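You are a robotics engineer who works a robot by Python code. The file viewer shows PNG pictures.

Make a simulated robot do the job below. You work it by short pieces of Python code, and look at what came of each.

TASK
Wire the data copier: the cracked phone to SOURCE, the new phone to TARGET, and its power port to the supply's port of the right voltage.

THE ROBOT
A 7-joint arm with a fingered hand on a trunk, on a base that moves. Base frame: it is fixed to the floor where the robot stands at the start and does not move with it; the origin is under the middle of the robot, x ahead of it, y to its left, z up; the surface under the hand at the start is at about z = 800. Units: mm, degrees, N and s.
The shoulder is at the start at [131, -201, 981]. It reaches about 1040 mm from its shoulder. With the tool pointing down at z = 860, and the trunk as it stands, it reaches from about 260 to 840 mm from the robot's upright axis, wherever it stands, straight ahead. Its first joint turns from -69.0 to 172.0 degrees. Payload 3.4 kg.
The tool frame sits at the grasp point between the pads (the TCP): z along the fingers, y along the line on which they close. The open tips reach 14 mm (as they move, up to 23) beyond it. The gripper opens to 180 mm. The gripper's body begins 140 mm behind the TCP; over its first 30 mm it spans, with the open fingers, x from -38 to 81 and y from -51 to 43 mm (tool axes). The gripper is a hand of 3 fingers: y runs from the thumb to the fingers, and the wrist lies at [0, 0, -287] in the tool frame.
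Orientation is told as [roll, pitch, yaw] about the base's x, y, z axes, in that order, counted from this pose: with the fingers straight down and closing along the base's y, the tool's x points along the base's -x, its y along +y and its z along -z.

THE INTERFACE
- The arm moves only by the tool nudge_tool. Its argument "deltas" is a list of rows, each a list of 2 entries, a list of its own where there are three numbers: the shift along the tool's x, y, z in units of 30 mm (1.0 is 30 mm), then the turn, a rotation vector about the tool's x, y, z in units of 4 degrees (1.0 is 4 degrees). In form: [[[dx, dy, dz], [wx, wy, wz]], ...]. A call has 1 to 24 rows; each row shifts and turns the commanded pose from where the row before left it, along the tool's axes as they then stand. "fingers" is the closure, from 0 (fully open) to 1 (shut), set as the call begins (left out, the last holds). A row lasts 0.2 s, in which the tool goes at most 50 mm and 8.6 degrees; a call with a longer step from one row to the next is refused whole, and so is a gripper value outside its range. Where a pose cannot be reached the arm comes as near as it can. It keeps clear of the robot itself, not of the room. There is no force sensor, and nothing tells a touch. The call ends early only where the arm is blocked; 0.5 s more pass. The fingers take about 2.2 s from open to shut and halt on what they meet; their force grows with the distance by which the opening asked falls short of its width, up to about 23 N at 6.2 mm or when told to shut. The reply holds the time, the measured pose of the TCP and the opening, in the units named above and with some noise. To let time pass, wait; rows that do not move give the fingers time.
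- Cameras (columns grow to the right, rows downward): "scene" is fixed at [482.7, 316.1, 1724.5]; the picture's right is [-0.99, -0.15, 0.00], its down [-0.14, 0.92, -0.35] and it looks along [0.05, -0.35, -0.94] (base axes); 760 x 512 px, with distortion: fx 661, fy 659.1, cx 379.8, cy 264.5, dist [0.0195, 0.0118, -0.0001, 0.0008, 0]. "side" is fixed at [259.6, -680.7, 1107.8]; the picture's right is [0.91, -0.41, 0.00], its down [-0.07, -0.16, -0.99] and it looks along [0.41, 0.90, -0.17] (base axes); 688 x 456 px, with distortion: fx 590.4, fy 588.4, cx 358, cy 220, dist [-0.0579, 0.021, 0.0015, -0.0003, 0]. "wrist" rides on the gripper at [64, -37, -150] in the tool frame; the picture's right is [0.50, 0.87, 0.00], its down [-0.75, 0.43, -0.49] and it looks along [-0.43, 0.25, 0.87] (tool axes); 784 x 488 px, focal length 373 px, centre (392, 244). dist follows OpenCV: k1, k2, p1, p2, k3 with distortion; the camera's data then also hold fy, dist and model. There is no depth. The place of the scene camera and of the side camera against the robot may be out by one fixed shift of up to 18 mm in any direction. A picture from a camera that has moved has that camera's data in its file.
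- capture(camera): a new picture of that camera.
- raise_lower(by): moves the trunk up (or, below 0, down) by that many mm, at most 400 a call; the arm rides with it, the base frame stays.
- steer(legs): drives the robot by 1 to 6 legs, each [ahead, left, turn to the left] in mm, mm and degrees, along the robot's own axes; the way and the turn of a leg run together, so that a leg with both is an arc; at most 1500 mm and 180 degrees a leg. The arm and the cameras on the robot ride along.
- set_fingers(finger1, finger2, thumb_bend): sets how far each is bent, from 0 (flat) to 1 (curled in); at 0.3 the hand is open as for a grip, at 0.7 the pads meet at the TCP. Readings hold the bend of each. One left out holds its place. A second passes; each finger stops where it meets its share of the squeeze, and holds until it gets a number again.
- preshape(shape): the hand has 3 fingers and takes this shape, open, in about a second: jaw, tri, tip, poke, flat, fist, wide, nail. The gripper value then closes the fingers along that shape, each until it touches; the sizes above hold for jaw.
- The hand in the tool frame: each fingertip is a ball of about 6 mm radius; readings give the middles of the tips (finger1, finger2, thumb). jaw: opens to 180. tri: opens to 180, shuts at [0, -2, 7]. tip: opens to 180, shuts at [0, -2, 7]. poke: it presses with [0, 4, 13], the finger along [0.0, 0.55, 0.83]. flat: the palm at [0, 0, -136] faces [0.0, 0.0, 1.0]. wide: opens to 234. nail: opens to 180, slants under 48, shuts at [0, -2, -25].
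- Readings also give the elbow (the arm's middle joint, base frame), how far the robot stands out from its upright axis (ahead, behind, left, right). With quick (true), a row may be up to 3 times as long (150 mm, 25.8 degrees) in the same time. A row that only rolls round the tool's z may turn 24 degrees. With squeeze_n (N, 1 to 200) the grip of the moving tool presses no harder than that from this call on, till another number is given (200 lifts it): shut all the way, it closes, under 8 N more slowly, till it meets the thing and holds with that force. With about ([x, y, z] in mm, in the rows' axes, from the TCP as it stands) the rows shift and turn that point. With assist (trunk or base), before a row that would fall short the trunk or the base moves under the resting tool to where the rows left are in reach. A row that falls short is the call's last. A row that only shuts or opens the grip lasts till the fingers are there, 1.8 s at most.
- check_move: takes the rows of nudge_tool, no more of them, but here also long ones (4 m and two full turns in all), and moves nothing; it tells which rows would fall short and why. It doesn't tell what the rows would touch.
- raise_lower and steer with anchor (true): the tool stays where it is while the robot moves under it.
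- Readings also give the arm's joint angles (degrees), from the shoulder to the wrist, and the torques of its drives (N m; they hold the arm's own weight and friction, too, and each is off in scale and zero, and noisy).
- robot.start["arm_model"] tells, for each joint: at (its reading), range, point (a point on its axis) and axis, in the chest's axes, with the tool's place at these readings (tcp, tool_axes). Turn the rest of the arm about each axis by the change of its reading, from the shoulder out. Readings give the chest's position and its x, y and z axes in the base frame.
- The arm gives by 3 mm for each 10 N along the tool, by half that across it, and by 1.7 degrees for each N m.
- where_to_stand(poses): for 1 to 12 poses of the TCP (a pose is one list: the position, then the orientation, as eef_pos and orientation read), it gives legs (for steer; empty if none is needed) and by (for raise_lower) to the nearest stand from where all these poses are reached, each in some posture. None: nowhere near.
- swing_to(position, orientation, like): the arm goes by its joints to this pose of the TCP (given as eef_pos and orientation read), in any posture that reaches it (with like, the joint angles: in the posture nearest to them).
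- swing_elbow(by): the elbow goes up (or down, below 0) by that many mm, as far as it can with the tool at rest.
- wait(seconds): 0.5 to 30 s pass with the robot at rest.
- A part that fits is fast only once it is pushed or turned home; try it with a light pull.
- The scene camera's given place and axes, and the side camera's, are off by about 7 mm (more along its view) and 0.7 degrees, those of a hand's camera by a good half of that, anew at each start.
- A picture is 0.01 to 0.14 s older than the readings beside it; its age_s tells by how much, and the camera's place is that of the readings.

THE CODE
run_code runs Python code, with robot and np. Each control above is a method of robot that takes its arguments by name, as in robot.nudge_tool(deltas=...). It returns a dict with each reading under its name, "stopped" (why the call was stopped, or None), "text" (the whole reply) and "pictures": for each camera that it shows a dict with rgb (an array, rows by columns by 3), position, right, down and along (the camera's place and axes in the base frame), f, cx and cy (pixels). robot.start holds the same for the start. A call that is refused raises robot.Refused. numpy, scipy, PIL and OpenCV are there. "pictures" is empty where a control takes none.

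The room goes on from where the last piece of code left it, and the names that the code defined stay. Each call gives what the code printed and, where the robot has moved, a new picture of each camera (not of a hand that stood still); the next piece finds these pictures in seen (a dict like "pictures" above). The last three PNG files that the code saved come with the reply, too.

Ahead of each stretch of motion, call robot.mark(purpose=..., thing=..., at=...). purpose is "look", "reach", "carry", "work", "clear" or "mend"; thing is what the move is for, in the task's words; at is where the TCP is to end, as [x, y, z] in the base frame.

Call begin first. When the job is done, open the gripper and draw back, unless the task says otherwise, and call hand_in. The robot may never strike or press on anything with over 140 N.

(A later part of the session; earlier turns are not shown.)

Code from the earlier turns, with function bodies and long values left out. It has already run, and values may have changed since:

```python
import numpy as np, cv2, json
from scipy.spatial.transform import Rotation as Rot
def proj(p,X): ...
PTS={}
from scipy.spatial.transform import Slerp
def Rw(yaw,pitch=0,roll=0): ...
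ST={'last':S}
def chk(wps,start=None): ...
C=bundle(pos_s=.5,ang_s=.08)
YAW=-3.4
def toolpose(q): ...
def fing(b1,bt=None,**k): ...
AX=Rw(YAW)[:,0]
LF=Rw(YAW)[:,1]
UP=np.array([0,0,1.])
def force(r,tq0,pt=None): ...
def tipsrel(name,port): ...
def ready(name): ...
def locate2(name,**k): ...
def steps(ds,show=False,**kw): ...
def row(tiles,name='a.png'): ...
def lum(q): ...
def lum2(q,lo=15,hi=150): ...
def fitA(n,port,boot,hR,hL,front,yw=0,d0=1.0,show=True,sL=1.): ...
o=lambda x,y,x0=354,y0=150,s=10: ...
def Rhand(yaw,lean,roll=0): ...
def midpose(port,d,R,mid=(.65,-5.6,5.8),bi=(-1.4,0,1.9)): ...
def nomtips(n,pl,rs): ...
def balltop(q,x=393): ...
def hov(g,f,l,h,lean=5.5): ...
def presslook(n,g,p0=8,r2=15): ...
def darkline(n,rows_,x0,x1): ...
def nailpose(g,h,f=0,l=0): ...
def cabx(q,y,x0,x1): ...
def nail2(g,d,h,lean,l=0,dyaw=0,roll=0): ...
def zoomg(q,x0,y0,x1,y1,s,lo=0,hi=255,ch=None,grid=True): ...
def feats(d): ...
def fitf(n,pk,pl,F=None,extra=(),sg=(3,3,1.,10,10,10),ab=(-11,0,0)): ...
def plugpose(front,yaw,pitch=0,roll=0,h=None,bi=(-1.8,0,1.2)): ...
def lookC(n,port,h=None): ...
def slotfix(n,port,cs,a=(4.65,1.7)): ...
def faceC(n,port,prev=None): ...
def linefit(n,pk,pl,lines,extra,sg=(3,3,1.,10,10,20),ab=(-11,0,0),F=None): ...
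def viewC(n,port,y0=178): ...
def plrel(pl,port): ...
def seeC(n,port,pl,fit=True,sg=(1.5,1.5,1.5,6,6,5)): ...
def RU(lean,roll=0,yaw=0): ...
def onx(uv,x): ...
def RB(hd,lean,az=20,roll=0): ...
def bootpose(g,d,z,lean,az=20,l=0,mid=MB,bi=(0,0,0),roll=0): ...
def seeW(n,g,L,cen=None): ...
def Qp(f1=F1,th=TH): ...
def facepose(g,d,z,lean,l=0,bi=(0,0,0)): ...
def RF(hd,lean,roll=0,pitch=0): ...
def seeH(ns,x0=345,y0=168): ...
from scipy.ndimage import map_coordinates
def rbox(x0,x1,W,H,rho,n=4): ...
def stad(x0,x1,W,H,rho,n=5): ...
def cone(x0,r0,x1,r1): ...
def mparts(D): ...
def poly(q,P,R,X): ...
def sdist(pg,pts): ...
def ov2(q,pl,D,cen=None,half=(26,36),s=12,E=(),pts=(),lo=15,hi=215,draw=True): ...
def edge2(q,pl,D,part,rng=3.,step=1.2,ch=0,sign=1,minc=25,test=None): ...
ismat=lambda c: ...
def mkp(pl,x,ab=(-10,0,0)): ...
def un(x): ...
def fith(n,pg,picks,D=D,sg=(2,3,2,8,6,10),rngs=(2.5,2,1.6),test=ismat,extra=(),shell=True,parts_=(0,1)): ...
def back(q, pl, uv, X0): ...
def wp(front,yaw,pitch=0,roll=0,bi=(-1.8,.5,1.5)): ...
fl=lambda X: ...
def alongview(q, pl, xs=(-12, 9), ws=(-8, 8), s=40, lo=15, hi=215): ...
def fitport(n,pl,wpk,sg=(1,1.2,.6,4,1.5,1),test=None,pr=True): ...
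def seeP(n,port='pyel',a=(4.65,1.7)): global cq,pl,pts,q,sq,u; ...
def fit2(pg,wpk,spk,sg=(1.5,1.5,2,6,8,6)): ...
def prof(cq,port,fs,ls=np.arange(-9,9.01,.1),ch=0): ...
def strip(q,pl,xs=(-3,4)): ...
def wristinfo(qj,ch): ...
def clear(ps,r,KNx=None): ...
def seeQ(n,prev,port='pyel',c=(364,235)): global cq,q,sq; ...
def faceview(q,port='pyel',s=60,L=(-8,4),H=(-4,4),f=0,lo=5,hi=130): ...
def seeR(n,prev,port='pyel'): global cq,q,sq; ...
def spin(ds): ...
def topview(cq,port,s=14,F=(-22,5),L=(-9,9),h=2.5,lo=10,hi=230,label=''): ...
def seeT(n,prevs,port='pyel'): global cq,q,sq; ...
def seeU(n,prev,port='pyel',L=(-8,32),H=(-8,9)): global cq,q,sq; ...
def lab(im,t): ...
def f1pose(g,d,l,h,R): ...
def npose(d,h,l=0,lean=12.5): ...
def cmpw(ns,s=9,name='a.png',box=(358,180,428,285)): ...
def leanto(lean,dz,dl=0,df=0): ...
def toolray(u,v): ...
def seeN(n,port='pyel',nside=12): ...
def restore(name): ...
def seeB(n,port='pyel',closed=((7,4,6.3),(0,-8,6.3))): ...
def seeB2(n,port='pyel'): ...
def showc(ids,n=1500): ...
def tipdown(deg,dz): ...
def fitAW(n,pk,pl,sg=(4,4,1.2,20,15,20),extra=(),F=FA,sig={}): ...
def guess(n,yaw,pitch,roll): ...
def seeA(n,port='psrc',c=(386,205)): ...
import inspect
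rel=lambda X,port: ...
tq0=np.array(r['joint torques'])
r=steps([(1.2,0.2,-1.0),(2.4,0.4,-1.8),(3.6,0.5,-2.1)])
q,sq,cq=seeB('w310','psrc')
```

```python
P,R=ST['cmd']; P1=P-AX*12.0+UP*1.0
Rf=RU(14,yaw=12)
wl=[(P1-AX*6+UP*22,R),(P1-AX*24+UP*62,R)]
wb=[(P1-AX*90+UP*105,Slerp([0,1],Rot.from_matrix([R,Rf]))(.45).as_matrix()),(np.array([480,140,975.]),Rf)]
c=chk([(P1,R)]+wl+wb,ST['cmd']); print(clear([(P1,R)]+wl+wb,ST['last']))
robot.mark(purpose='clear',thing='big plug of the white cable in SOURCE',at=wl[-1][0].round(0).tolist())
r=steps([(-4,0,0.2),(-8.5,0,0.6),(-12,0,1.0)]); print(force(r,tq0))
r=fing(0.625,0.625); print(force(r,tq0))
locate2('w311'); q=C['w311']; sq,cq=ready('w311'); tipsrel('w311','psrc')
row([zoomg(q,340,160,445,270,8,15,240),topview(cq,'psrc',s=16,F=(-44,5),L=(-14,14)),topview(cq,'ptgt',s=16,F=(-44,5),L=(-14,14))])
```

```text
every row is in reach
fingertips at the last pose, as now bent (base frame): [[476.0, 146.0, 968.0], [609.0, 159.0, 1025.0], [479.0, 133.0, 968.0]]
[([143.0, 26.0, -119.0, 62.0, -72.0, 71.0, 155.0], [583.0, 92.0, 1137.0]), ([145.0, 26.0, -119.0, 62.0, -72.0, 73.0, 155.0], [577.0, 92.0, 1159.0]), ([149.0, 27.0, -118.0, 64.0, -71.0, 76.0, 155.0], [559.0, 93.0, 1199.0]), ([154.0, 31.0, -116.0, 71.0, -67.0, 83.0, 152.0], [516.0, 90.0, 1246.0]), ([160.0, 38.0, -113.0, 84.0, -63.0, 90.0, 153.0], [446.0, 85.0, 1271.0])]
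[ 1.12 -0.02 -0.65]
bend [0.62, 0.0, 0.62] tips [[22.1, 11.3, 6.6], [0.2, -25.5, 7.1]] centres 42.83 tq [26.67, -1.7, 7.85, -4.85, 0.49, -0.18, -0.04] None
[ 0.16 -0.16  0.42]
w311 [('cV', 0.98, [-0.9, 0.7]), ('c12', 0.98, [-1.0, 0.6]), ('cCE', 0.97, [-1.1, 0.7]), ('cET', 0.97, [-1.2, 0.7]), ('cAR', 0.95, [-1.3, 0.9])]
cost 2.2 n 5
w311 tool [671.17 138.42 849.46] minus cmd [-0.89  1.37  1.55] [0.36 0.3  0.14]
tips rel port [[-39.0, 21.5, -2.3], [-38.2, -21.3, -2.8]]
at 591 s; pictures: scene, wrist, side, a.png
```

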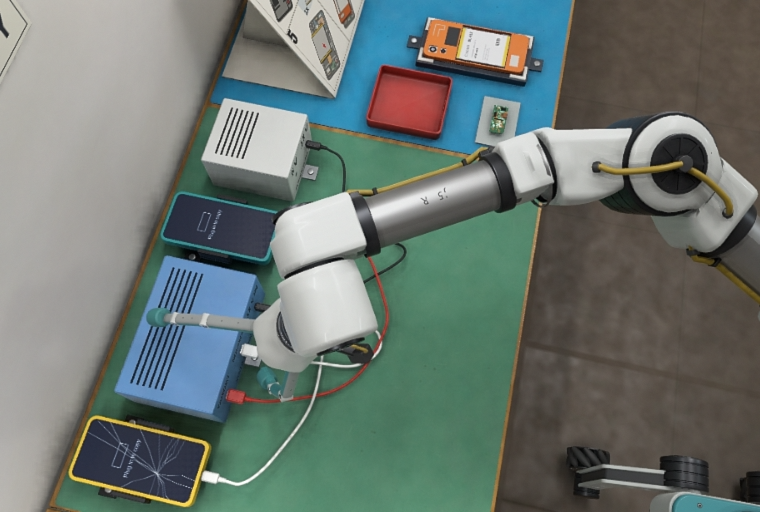

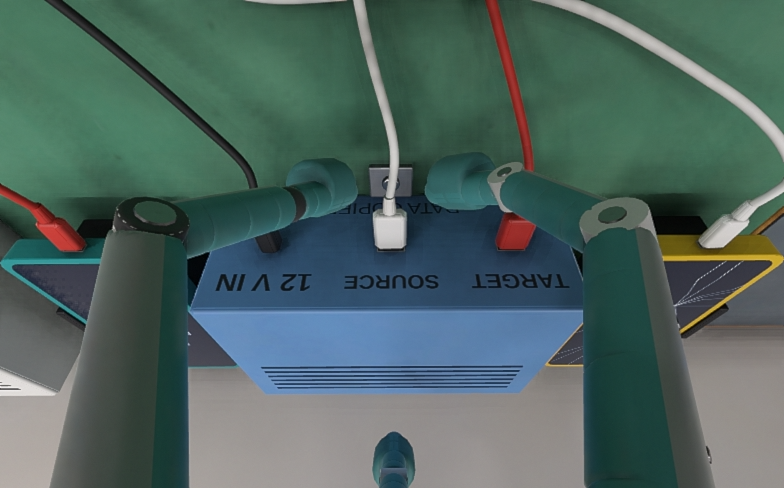

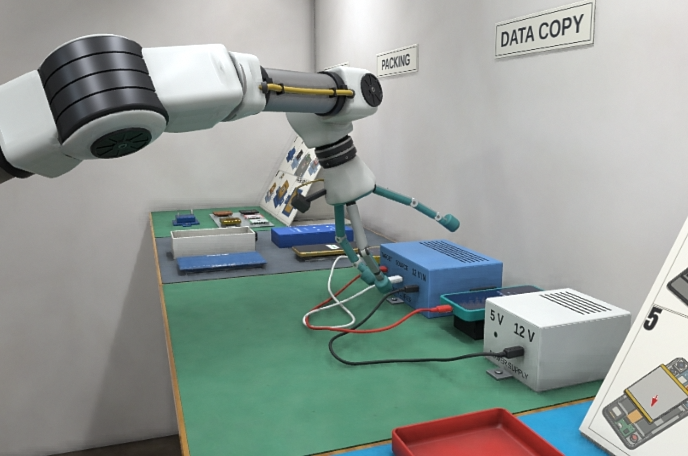

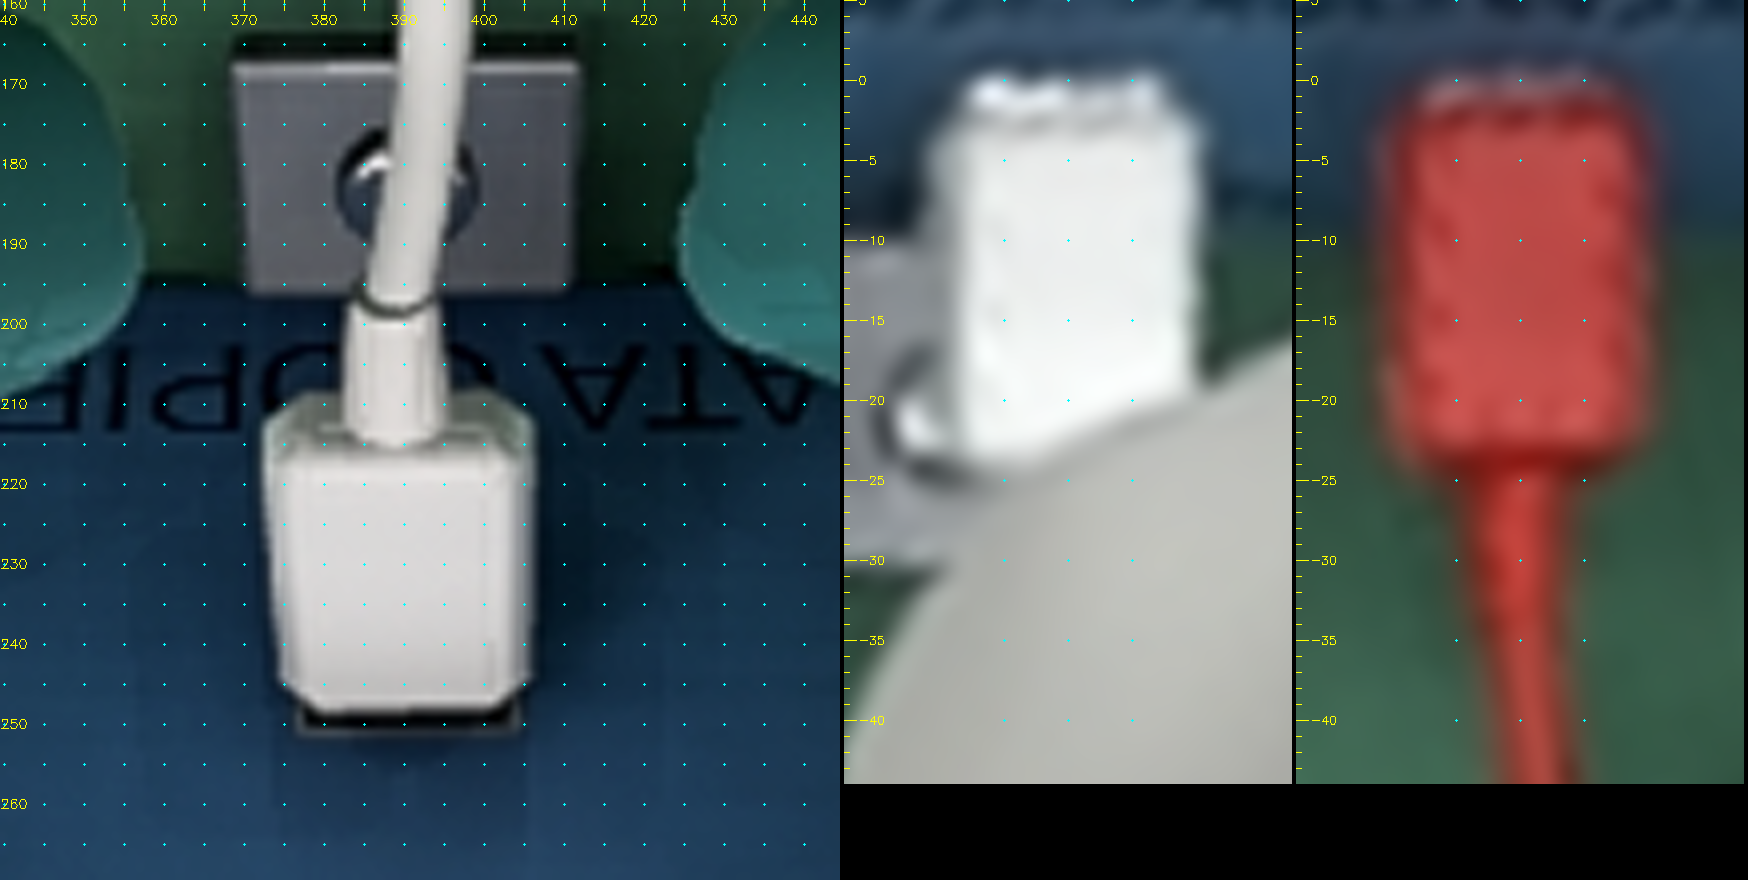

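```python
row([lab(faceview(C[n],p,s=24,L=(-10,10),H=(-22,7),lo=0,hi=255),n) for n,p in (('w310','psrc'),('w311','psrc'),('w311','ptgt'),('w305','ptgt'))],'a.png')
def red(qq):
    z=dict(qq); z['rgb']=np.repeat(qq['rgb'][...,:1],3,2); return z
row([lab(faceview(red(C[n]),p,s=32,L=(-10,10),H=(-4,6),lo=0,hi=hi),n) for n,p,hi in (('w311','psrc',255),('w311','ptgt',200),('w114','ptgt',200))],'b.png')
for n,p in (('w310','psrc'),('w311','psrc'),('w311','ptgt'),('w305','ptgt'),('w113','ptgt'),('w114','ptgt')):
    qq=C[n]; hs=np.arange(6,-3,-.05); d=(PTS[p]-qq['position'])@Rw(YAW)
    X=PTS[p]+hs[:,None,None]*UP+np.linspace(-3.5,3.5,15)[None,:,None]*LF
    uv=proj(qq,X.reshape(-1,3)); pr=map_coordinates(qq['rgb'][...,0].astype(float),[uv[:,1],uv[:,0]],order=3).reshape(len(hs),-1).mean(1)
    pl_=pr[(hs<0)&(hs>-2)].mean(); lin=(pr/pl_)
    i=np.argmax(lin>.55); i2=np.argmax(lin>.73); k=np.argmin(pr[:i]); j=np.argmax(pr[:k])
    print(n,p,'view slope',(d[2]/d[0]).round(2),'edge h',hs[i].round(2),hs[i2].round(2),'dark',hs[k].round(2),'rim',hs[j].round(2),'level',pl_.round(0))
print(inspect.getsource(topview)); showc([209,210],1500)
```

```text
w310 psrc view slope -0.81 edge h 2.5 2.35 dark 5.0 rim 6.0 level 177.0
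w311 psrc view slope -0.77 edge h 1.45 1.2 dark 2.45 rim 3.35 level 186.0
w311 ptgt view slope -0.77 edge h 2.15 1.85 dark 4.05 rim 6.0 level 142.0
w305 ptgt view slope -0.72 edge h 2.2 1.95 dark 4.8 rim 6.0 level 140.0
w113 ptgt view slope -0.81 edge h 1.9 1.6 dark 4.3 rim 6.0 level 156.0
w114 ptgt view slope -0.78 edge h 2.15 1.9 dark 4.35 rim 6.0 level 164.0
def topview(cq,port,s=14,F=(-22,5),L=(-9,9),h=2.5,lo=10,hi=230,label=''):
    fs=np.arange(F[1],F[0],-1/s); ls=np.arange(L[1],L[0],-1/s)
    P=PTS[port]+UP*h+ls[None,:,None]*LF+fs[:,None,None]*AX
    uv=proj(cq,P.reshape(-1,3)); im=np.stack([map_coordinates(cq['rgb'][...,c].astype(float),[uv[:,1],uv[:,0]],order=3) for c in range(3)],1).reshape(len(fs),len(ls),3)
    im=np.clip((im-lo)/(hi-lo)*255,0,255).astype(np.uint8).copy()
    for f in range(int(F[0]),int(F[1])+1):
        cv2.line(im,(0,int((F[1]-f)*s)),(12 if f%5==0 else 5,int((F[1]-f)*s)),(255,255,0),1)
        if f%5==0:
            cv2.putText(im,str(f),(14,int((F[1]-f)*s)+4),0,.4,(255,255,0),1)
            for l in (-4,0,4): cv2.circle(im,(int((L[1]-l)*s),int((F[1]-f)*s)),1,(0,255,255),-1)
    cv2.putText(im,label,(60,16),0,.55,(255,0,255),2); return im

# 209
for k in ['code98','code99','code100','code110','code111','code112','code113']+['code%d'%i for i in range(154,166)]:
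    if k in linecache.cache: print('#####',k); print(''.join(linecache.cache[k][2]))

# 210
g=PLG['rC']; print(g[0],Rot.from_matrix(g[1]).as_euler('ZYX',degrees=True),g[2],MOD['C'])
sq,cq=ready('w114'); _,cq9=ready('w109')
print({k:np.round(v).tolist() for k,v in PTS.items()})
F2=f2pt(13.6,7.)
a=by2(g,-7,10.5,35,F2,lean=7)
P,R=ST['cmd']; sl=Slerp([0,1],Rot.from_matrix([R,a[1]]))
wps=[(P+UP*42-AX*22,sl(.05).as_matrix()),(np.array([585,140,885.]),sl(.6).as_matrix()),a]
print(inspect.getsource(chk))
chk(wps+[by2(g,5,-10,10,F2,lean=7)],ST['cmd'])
at 591 s; pictures: a.png, b.png
```

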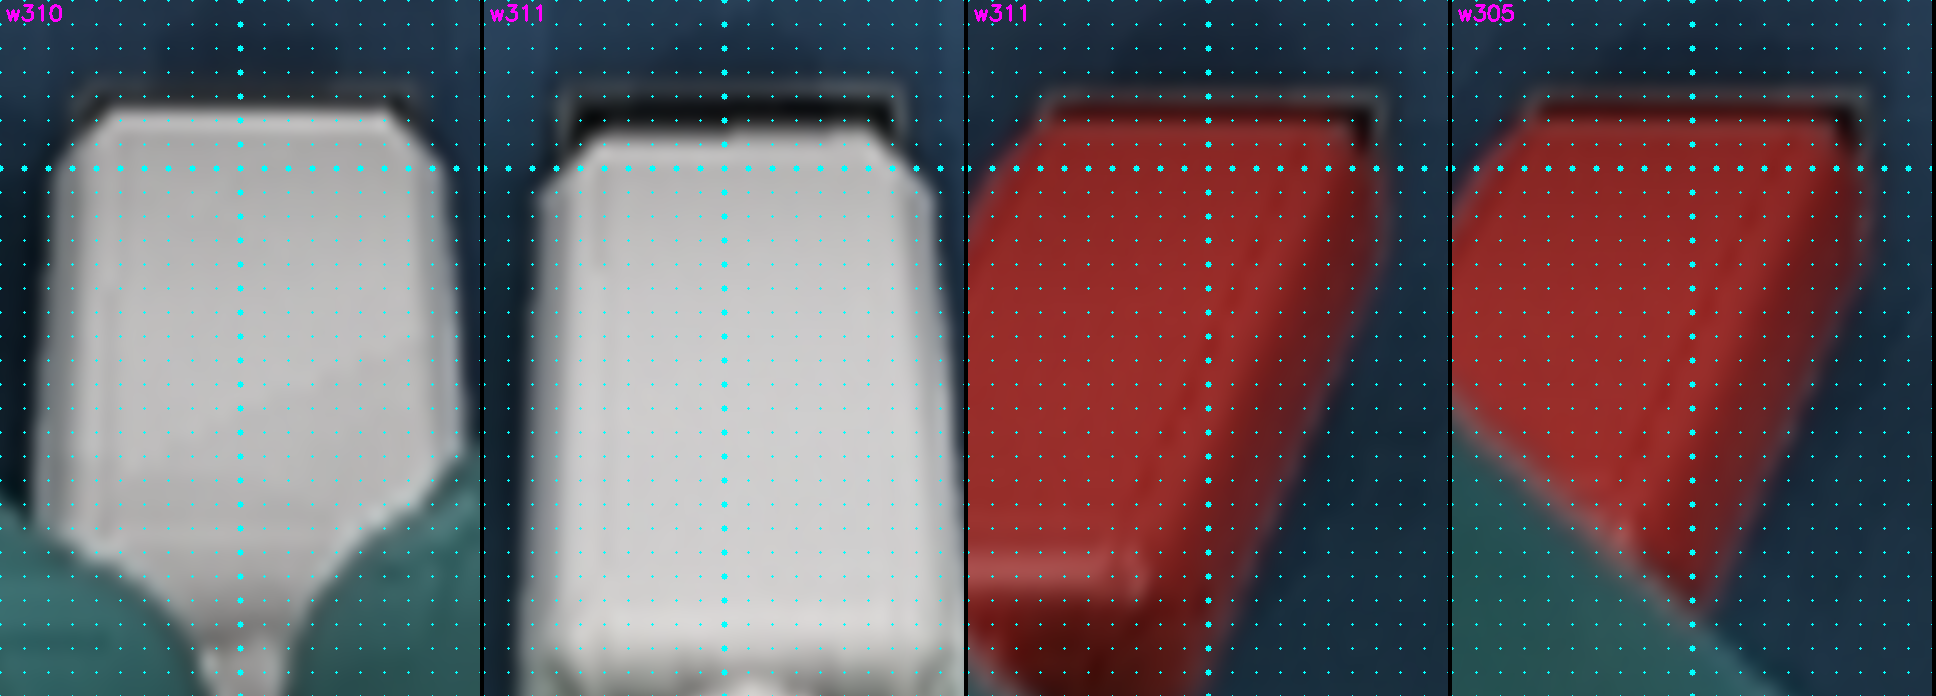

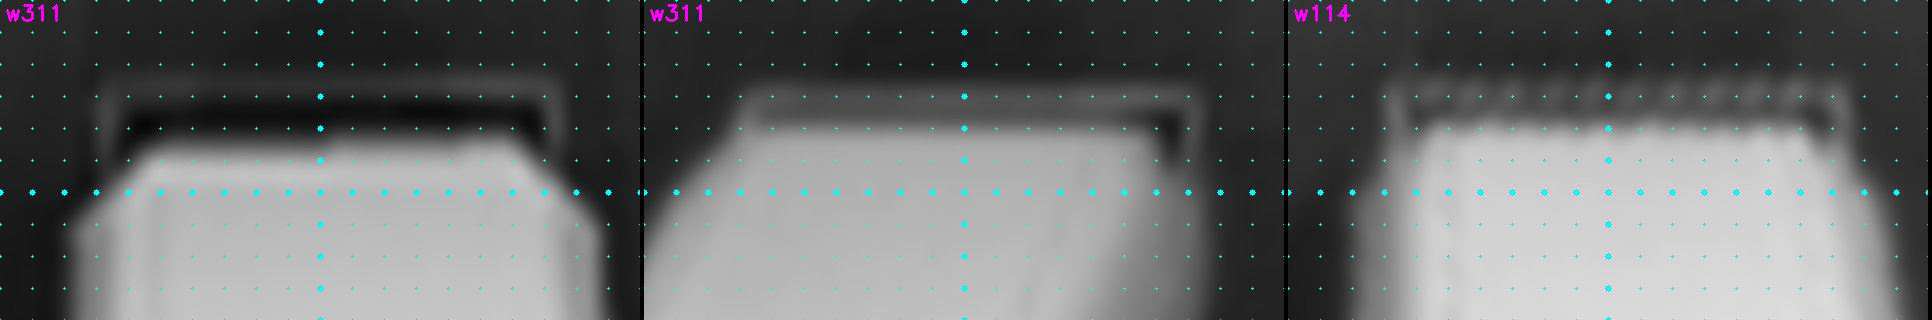

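```python
S={n:ready(n) for n in ('w305','w308','w309','w310','w311')}
row([lab(zoomg(lum(S[n][0]),384,271,408,286,27,0,255),n) for n in ('w309','w310','w311')],'a.png')
row([topview(lum(S[n][1]),'psrc',s=34,F=(-9,4),L=(-9.5,9.5),h=4,lo=40,hi=255,label=n) for n in ('w309','w310','w311')],'b.png')
for n in ('w305','w308','w309','w310','w311'):
    sq,cq=S[n]
    fs=np.arange(2,-8,-.5); X=PTS['psrc']+UP*4+fs[:,None,None]*AX+np.linspace(-3,3,13)[None,:,None]*LF
    uv=proj(cq,X.reshape(-1,3)); print(n,map_coordinates(cq['rgb'][...,0].astype(float),[uv[:,1],uv[:,0]],order=3).reshape(len(fs),-1).mean(1).round().astype(int))
print(fs)
```

```text
w305 [ 57  55  53  54  58  67  82  99 116 132 148 169 192 214 223 216 198 183 182 192]
w308 [ 56  53  51  54  64  86 119 155 186 203 203 191 178 175 183 195 205 211 213 213]
w309 [ 56  52  51  58  75 100 128 152 168 178 184 190 196 201 205 206 206 206 206 207]
w310 [ 56  52  50  55  70  94 123 149 167 177 183 189 195 201 205 206 206 206 206 206]
w311 [ 58  54  53  61  83 119 157 182 185 177 172 178 192 204 210 212 212 212 213 213]
[ 2.   1.5  1.   0.5  0.  -0.5 -1.  -1.5 -2.  -2.5 -3.  -3.5 -4.  -4.5 -5.  -5.5 -6.  -6.5 -7.  -7.5]
at 591 s; pictures: a.png, b.png
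```

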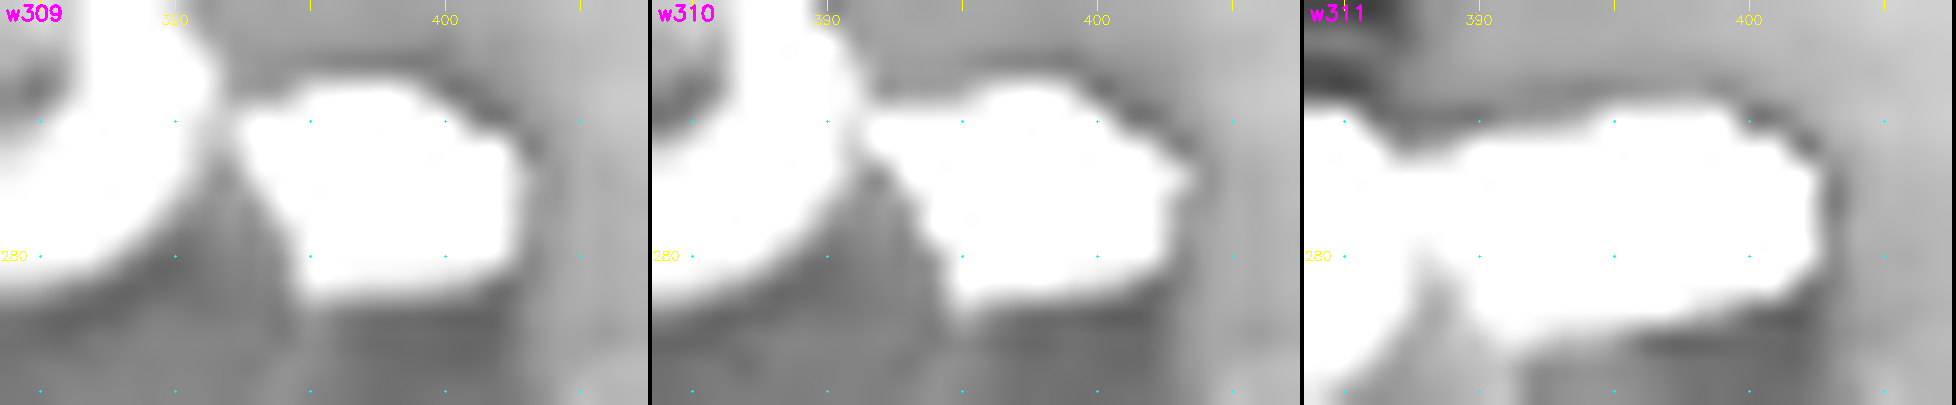

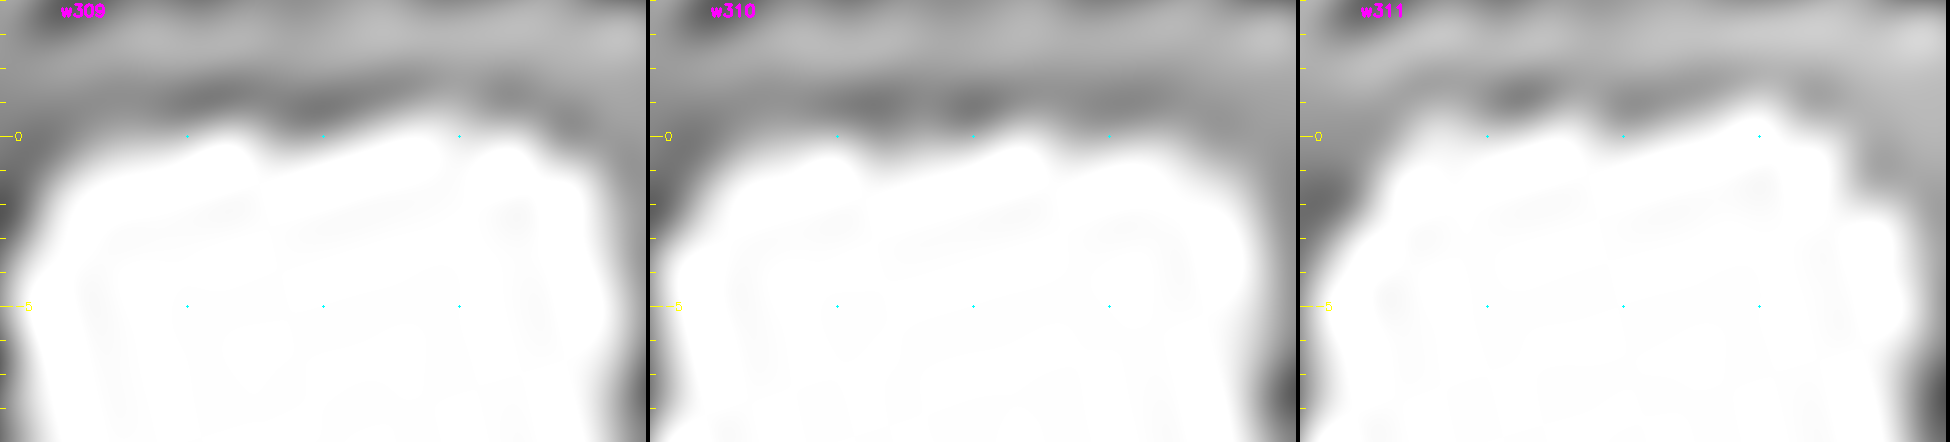

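```python
row([lab(zoomg(S[n][0],384,271,408,286,27,20,235),n) for n in ('w309','w310','w311')],'a.png')
np.set_printoptions(linewidth=220)
for n in ('w308','w309','w310','w311'):
    print(n); print(S[n][0]['rgb'][273:285,394:406,0])
row([lab(zoomg(S['w305'][0],368,260,392,275,27,10,200),'red'),lab(zoomg(S['w311'][0],384,271,408,286,27,20,235),'white')],'b.png')
```

```text
w308
[[ 45  45  44  42  41  42  45  48  47  47  49  51]
 [ 46  49  50  50  43  40  44  47  47  48  50  54]
 [130 146 155 145 100  51  38  45  46  48  51  53]
 [224 231 234 231 207 140  68  42  46  47  48  51]
 [238 235 233 233 236 226 157  76  70  58  47  48]
 [227 218 206 192 182 174 159 101  43  41  47  47]
 [158 146 138 139 154 156 137  64  28  41  49  48]
 [131 134 129 127 126 130 115  50  31  42  49  47]
 [ 98 108 109 107  93  88  69  33  33  42  46  46]
 [ 78  77  71  61  46  42  36  30  36  42  44  45]
 [ 42  41  37  34  34  34  32  31  35  44  49  49]
 [ 40  40  36  34  34  33  32  32  37  43  49  54]]
w309
[[ 42  44  42  42  41  38  39  42  43  46  49  50]
 [ 54  73  80  93  94  68  44  37  41  45  49  52]
 [157 175 181 194 194 166 117  53  40  43  46  50]
 [226 227 222 219 218 218 202 149  81  43  45  49]
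 [190 220 215 212 208 203 196 183 129  60  45  49]
 [127 166 159 153 150 147 148 146 115  57  45  49]
 [ 62 123 136 139 144 138 132 129 100  54  47  49]
 [ 48  95 105 109 117 121 121 110  77  46  45  48]
 [ 42  73  78  74  74  72  66  58  41  40  45  48]
 [ 34  48  45  41  39  38  35  34  32  41  46  47]
 [ 33  40  37  33  32  33  32  31  32  39  45  45]
 [ 39  40  37  34  32  32  32  31  34  41  47  50]]
w310
[[ 44  43  42  42  42  39  40  41  43  45  49  51]
 [ 52  57  73  84  94  69  42  39  41  45  50  53]
 [154 158 174 187 195 167  97  49  38  43  47  52]
 [236 228 225 224 220 223 198 136  71  42  44  50]
 [230 228 222 220 214 213 207 188 146  71  45  48]
 [160 180 172 165 160 155 151 151 117  57  45  49]
 [ 82 117 131 145 151 149 141 135 102  54  48  50]
 [ 53  99 102 114 128 126 125 117  79  46  47  49]
 [ 45  84  84  82  83  75  70  60  42  39  46  49]
 [ 38  59  52  44  40  39  35  32  32  41  46  47]
 [ 33  41  37  33  32  34  33  32  33  40  46  46]
 [ 38  40  37  34  33  34  33  31  33  41  48  52]]
w311
[[ 45  45  45  46  45  46  47  49  50  50  51  51]
 [ 40  46  49  51  52  45  45  48  48  50  52  53]
 [ 65 114 132 148 142  89  46  41  46  51  53  55]
 [190 213 220 227 225 198 149  80  43  47  49  53]
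 [233 230 228 230 231 232 224 182  89  46  48  51]
 [232 226 219 212 201 192 185 167  91  42  48  51]
 [198 186 172 156 147 149 162 160  95  48  51  49]
 [147 151 154 146 136 135 133 135  85  47  49  48]
 [139 137 127 121 113 115  96  82  49  39  46  48]
 [106 112 100  87  73  61  44  37  31  39  45  46]
 [ 63  58  46  40  37  36  33  32  31  38  43  46]
 [ 44  43  40  37  35  34  33  31  32  40  49  54]]
at 591 s; pictures: a.png, b.png
```

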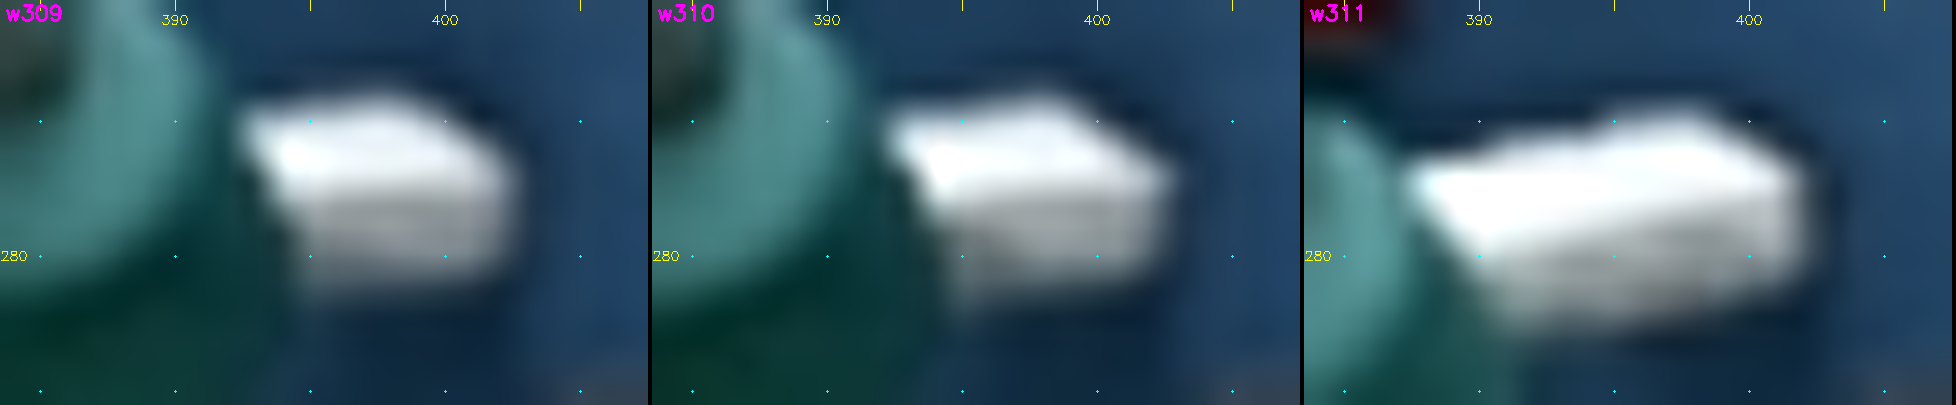

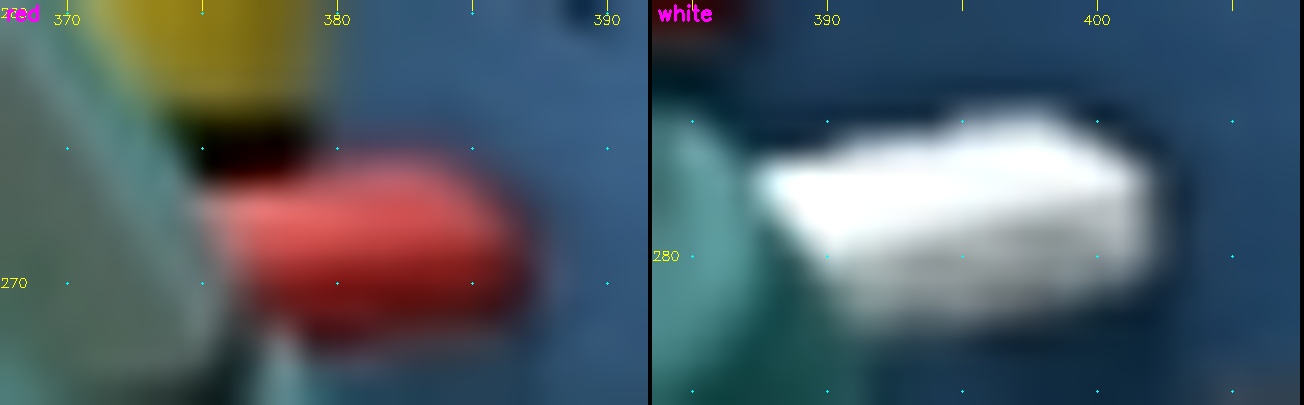

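```python
robot.mark(purpose='mend',thing='big plug of the white cable in SOURCE (seat it level)',at=(ST['cmd'][0]+AX*6).round(0).tolist())
r=steps([(-1.8,-2.4,-1.9)]); tq0=np.array(r['joint torques'])
r=fing(0.697,0.697); print(force(r,tq0))
def seeC(n):
    locate2(n); T=tipsrel(n,'psrc'); q=C[n]; sq,cq=ready(n); P,R=toolpose(q)
    X=P+np.array(((7,4,6.3),(0,-8,6.3)))@R.T; print('closed',((X-PTS['psrc'])@Rw(YAW)).round(1).tolist())
    w=proj(q,PTS['psrc']-AX*15)[0].astype(int)
    row([zoomg(q,w[0]-34,w[1]-45,w[0]+34,w[1]+30,9,15,240),zoomg(sq,378,268,408,290,27,20,235),faceview(q,'psrc',s=26,L=(-10,10),H=(-19,7),lo=0,hi=255)])
    print(sq['rgb'][274:284,397:405,0]); return q,sq,cq
q,sq,cq=seeC('w312')
```

```text
bend [0.69, 0.0, 0.69] tips [[7.0, 4.4, 7.9], [-0.1, -9.5, 8.4]] centres 15.62 tq [25.9, -0.95, 7.48, -5.86, 0.0, -0.27, -0.07] None
[ 1.27 -1.2  -0.25]
w312 [('cV', 0.98, [0.2, 0.0]), ('c12', 0.98, [0.1, -0.2]), ('cCE', 0.99, [-0.2, 0.0]), ('cET', 0.97, [-0.6, 0.2])]
cost 3.1 n 4
w312 tool [669.57 135.81 847.15] minus cmd [-0.55  1.04  1.14] [0.34 0.27 0.08]
tips rel port [[-31.0, 5.3, -2.2], [-31.6, -10.3, -3.1]]
closed [[-31.8, 5.0, -0.8], [-31.8, -8.9, -0.9]]
[[ 49  50  43  41  45  46  48  51]
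 [145 148 108  48  40  44  49  51]
 [225 228 207 151  79  42  43  47]
 [226 227 226 219 186 100  45  45]
 [205 195 183 176 162 105  49  46]
 [148 140 144 157 151  97  49  47]
 [135 128 130 130 128  84  46  46]
 [113 111 108  90  77  49  37  45]
 [ 81  72  56  42  35  30  39  45]
 [ 34  34  33  33  31  30  39  45]]
at 593 s; pictures: scene, wrist, side, a.png
```

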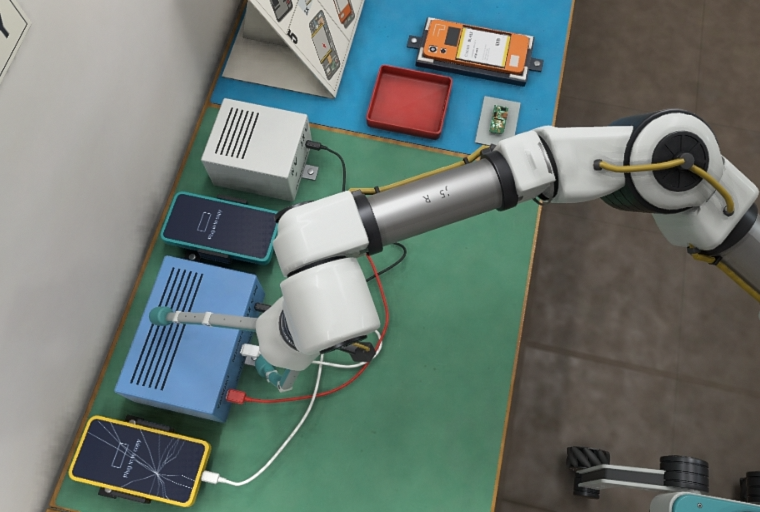

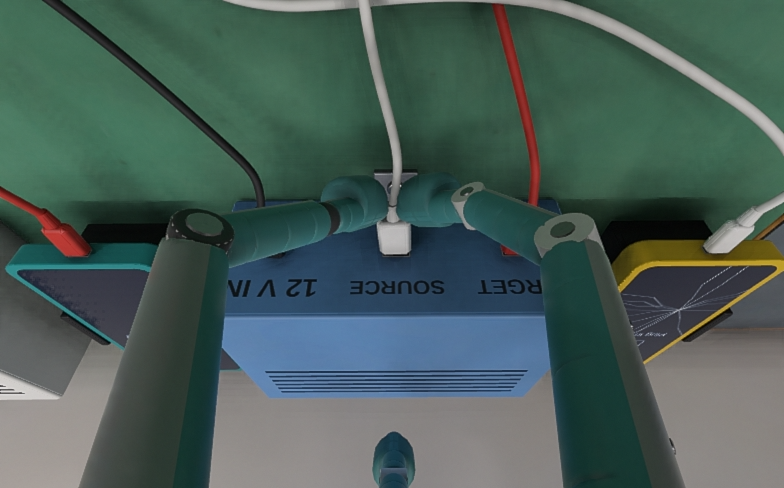

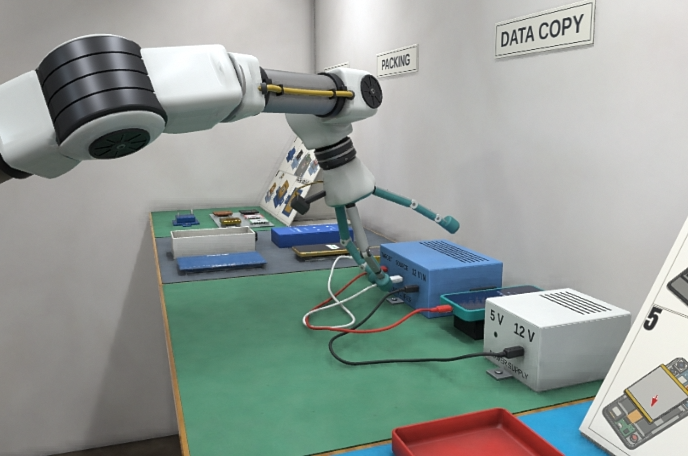

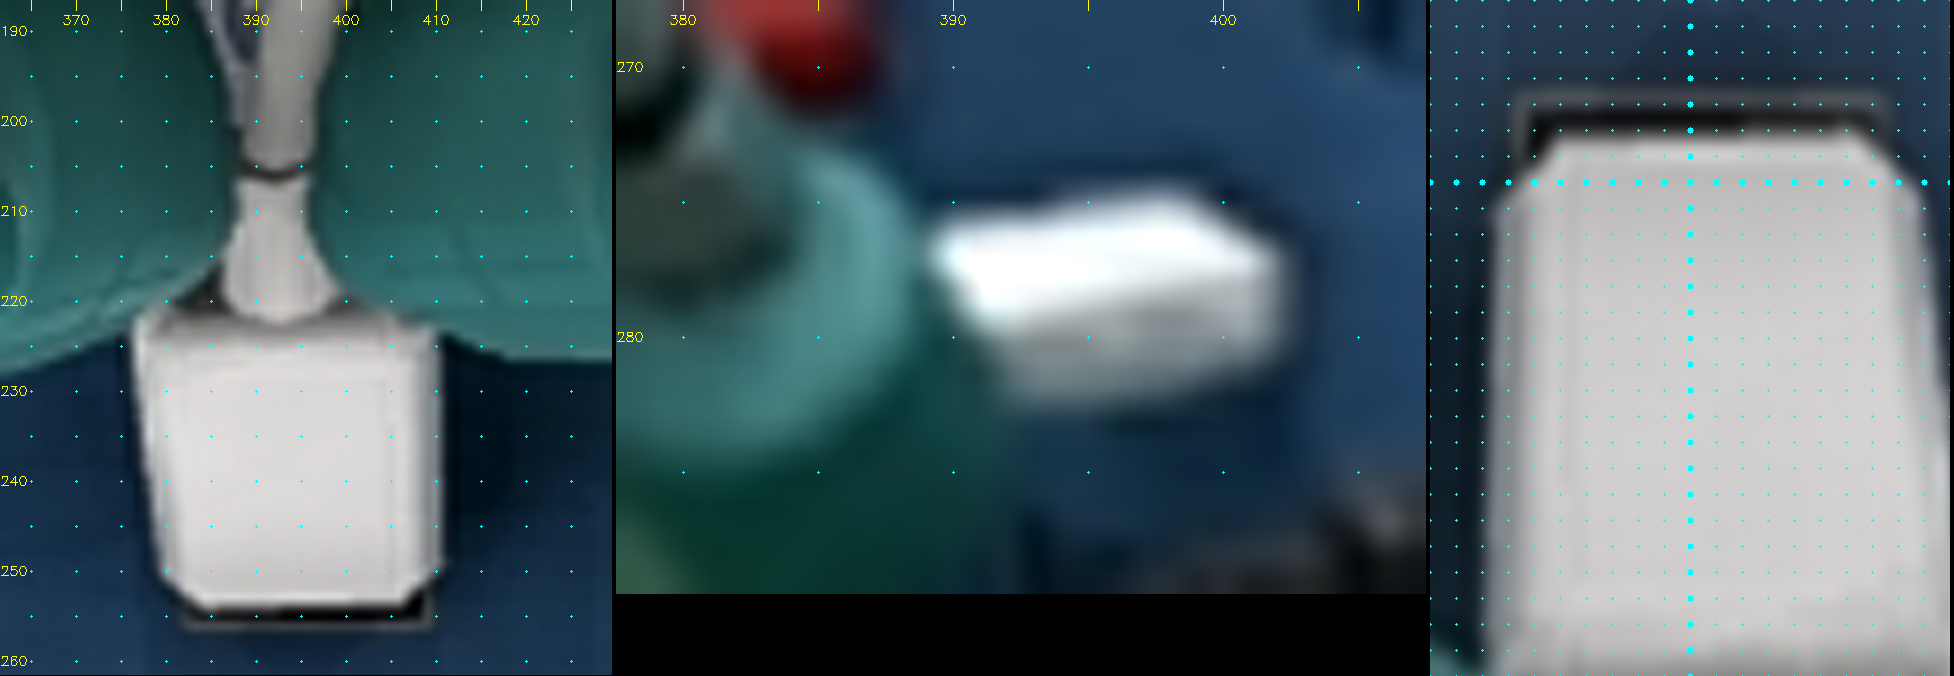

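```python
r=steps([(1.5,0.7,1.0),(3.5,1.3,2.0),(6,1.6,2.7),(8.8,1.7,2.9)]); print(force(r,tq0),r['fingertips'])
q,sq,cq=seeC('w313')
```

```text
[11.    0.08 -0.37] [[9.3, 3.0, 9.7], [-119.1, 69.0, -14.8], [0.2, -9.5, 7.5]]
w313 [('cV', 0.98, [0.0, -0.3]), ('c12', 0.98, [-0.0, -0.4]), ('cCE', 0.98, [-0.2, -0.3]), ('cET', 0.97, [-0.2, -0.1])]
cost 1.0 n 4
w313 tool [673.53 137.02 851.01] minus cmd [-5.48  1.08  2.1 ] [0.43 0.64 0.11]
tips rel port [[-29.0, 6.7, -1.0], [-28.3, -8.7, 1.5]]
closed [[-28.0, 6.4, 3.1], [-27.9, -7.5, 3.0]]
[[ 65  72  48  39  40  41  44  50]
 [166 172 136  82  51  38  42  49]
 [226 227 222 194 149  70  41  45]
 [217 212 208 200 186 133  62  46]
 [149 145 147 156 153 111  55  46]
 [137 133 134 143 143  99  52  49]
 [113 125 130 127 119  73  45  47]
 [ 73  74  74  67  60  40  41  48]
 [ 40  37  37  34  33  32  42  47]
 [ 34  32  33  31  31  32  41  47]]
at 595 s; pictures: scene, wrist, side, a.png
```

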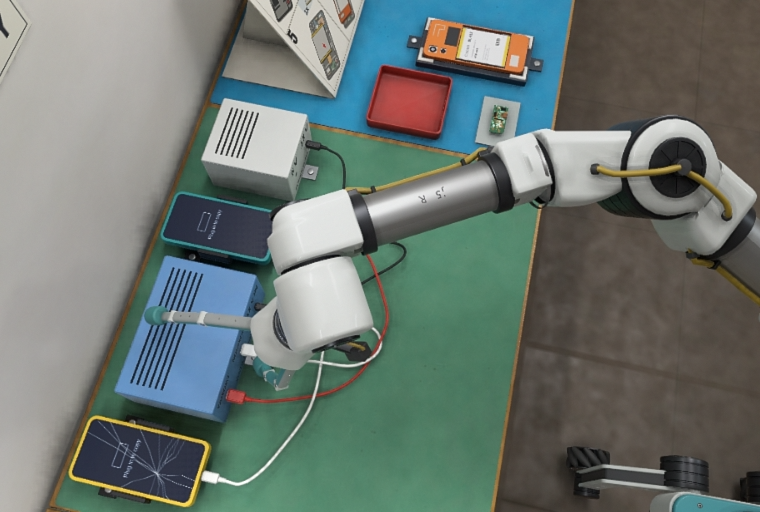

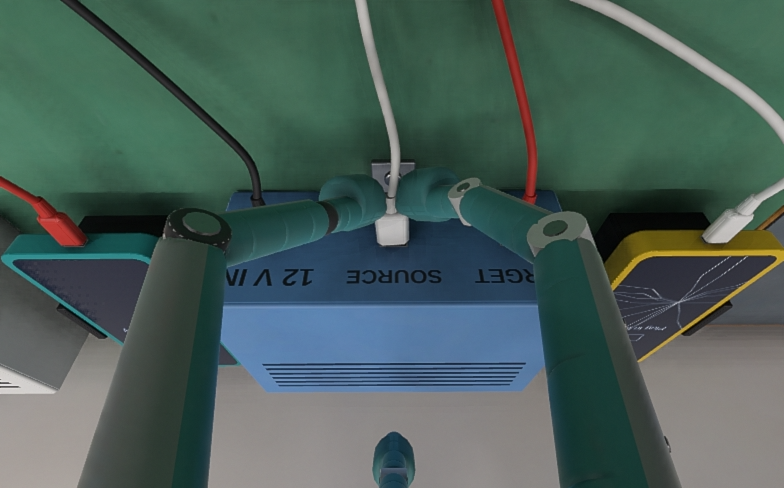

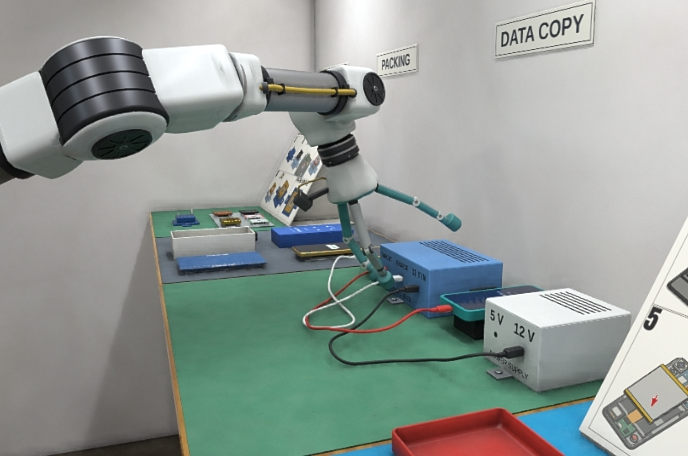

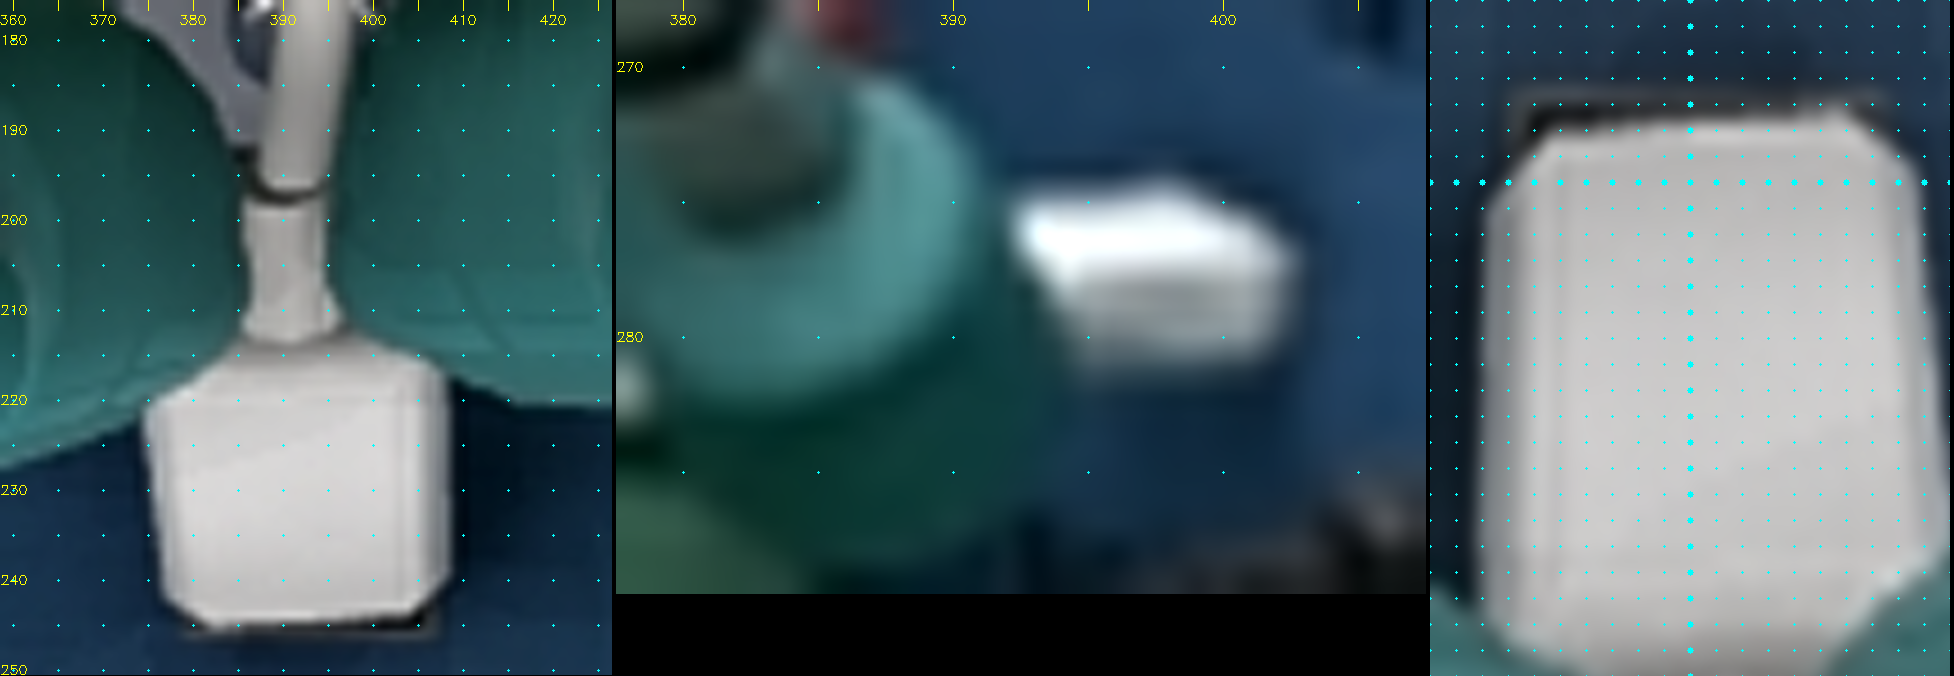

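```python
r=steps([(1.2,0.5,-0.4),(2.3,0.8,-0.6),(2.3,0.8,-0.6),(-1.5,0.8,0.0),(-5.5,0.6,0.7),(-9.8,0.4,1.3)]); print(force(r,tq0),r['fingertips'])
q,sq,cq=seeC('w314')
```

```text
[1.76 0.8  1.55] [[6.5, 7.1, 8.6], [-119.1, 69.0, -14.8], [0.1, -6.0, 7.4]]
w314 [('cV', 0.98, [0.3, 0.1]), ('c12', 0.98, [0.3, 0.0]), ('cCE', 0.98, [0.1, 0.1]), ('cET', 0.97, [-0.0, 0.1])]
cost 0.6 n 4
w314 tool [669.35 136.14 850.66] minus cmd [ 0.1  -0.78  0.45] [0.3  0.39 0.15]
tips rel port [[-29.4, 7.7, 1.4], [-30.8, -6.8, 2.0]]
closed [[-32.1, 5.3, 2.7], [-32.0, -8.6, 2.7]]
[[ 93  96  70  45  38  41  46  50]
 [193 195 168 123  69  39  42  47]
 [217 217 218 207 161  84  42  44]
 [198 194 191 189 179 154  79  46]
 [158 163 175 179 166 109  52  47]
 [146 143 143 148 145  91  48  50]
 [134 127 120 121 115  69  44  48]
 [ 88  85  78  69  55  41  43  47]
 [ 42  42  41  38  33  34  41  46]
 [ 33  34  35  32  32  32  40  51]]
at 596 s; pictures: scene, wrist, side, a.png
```

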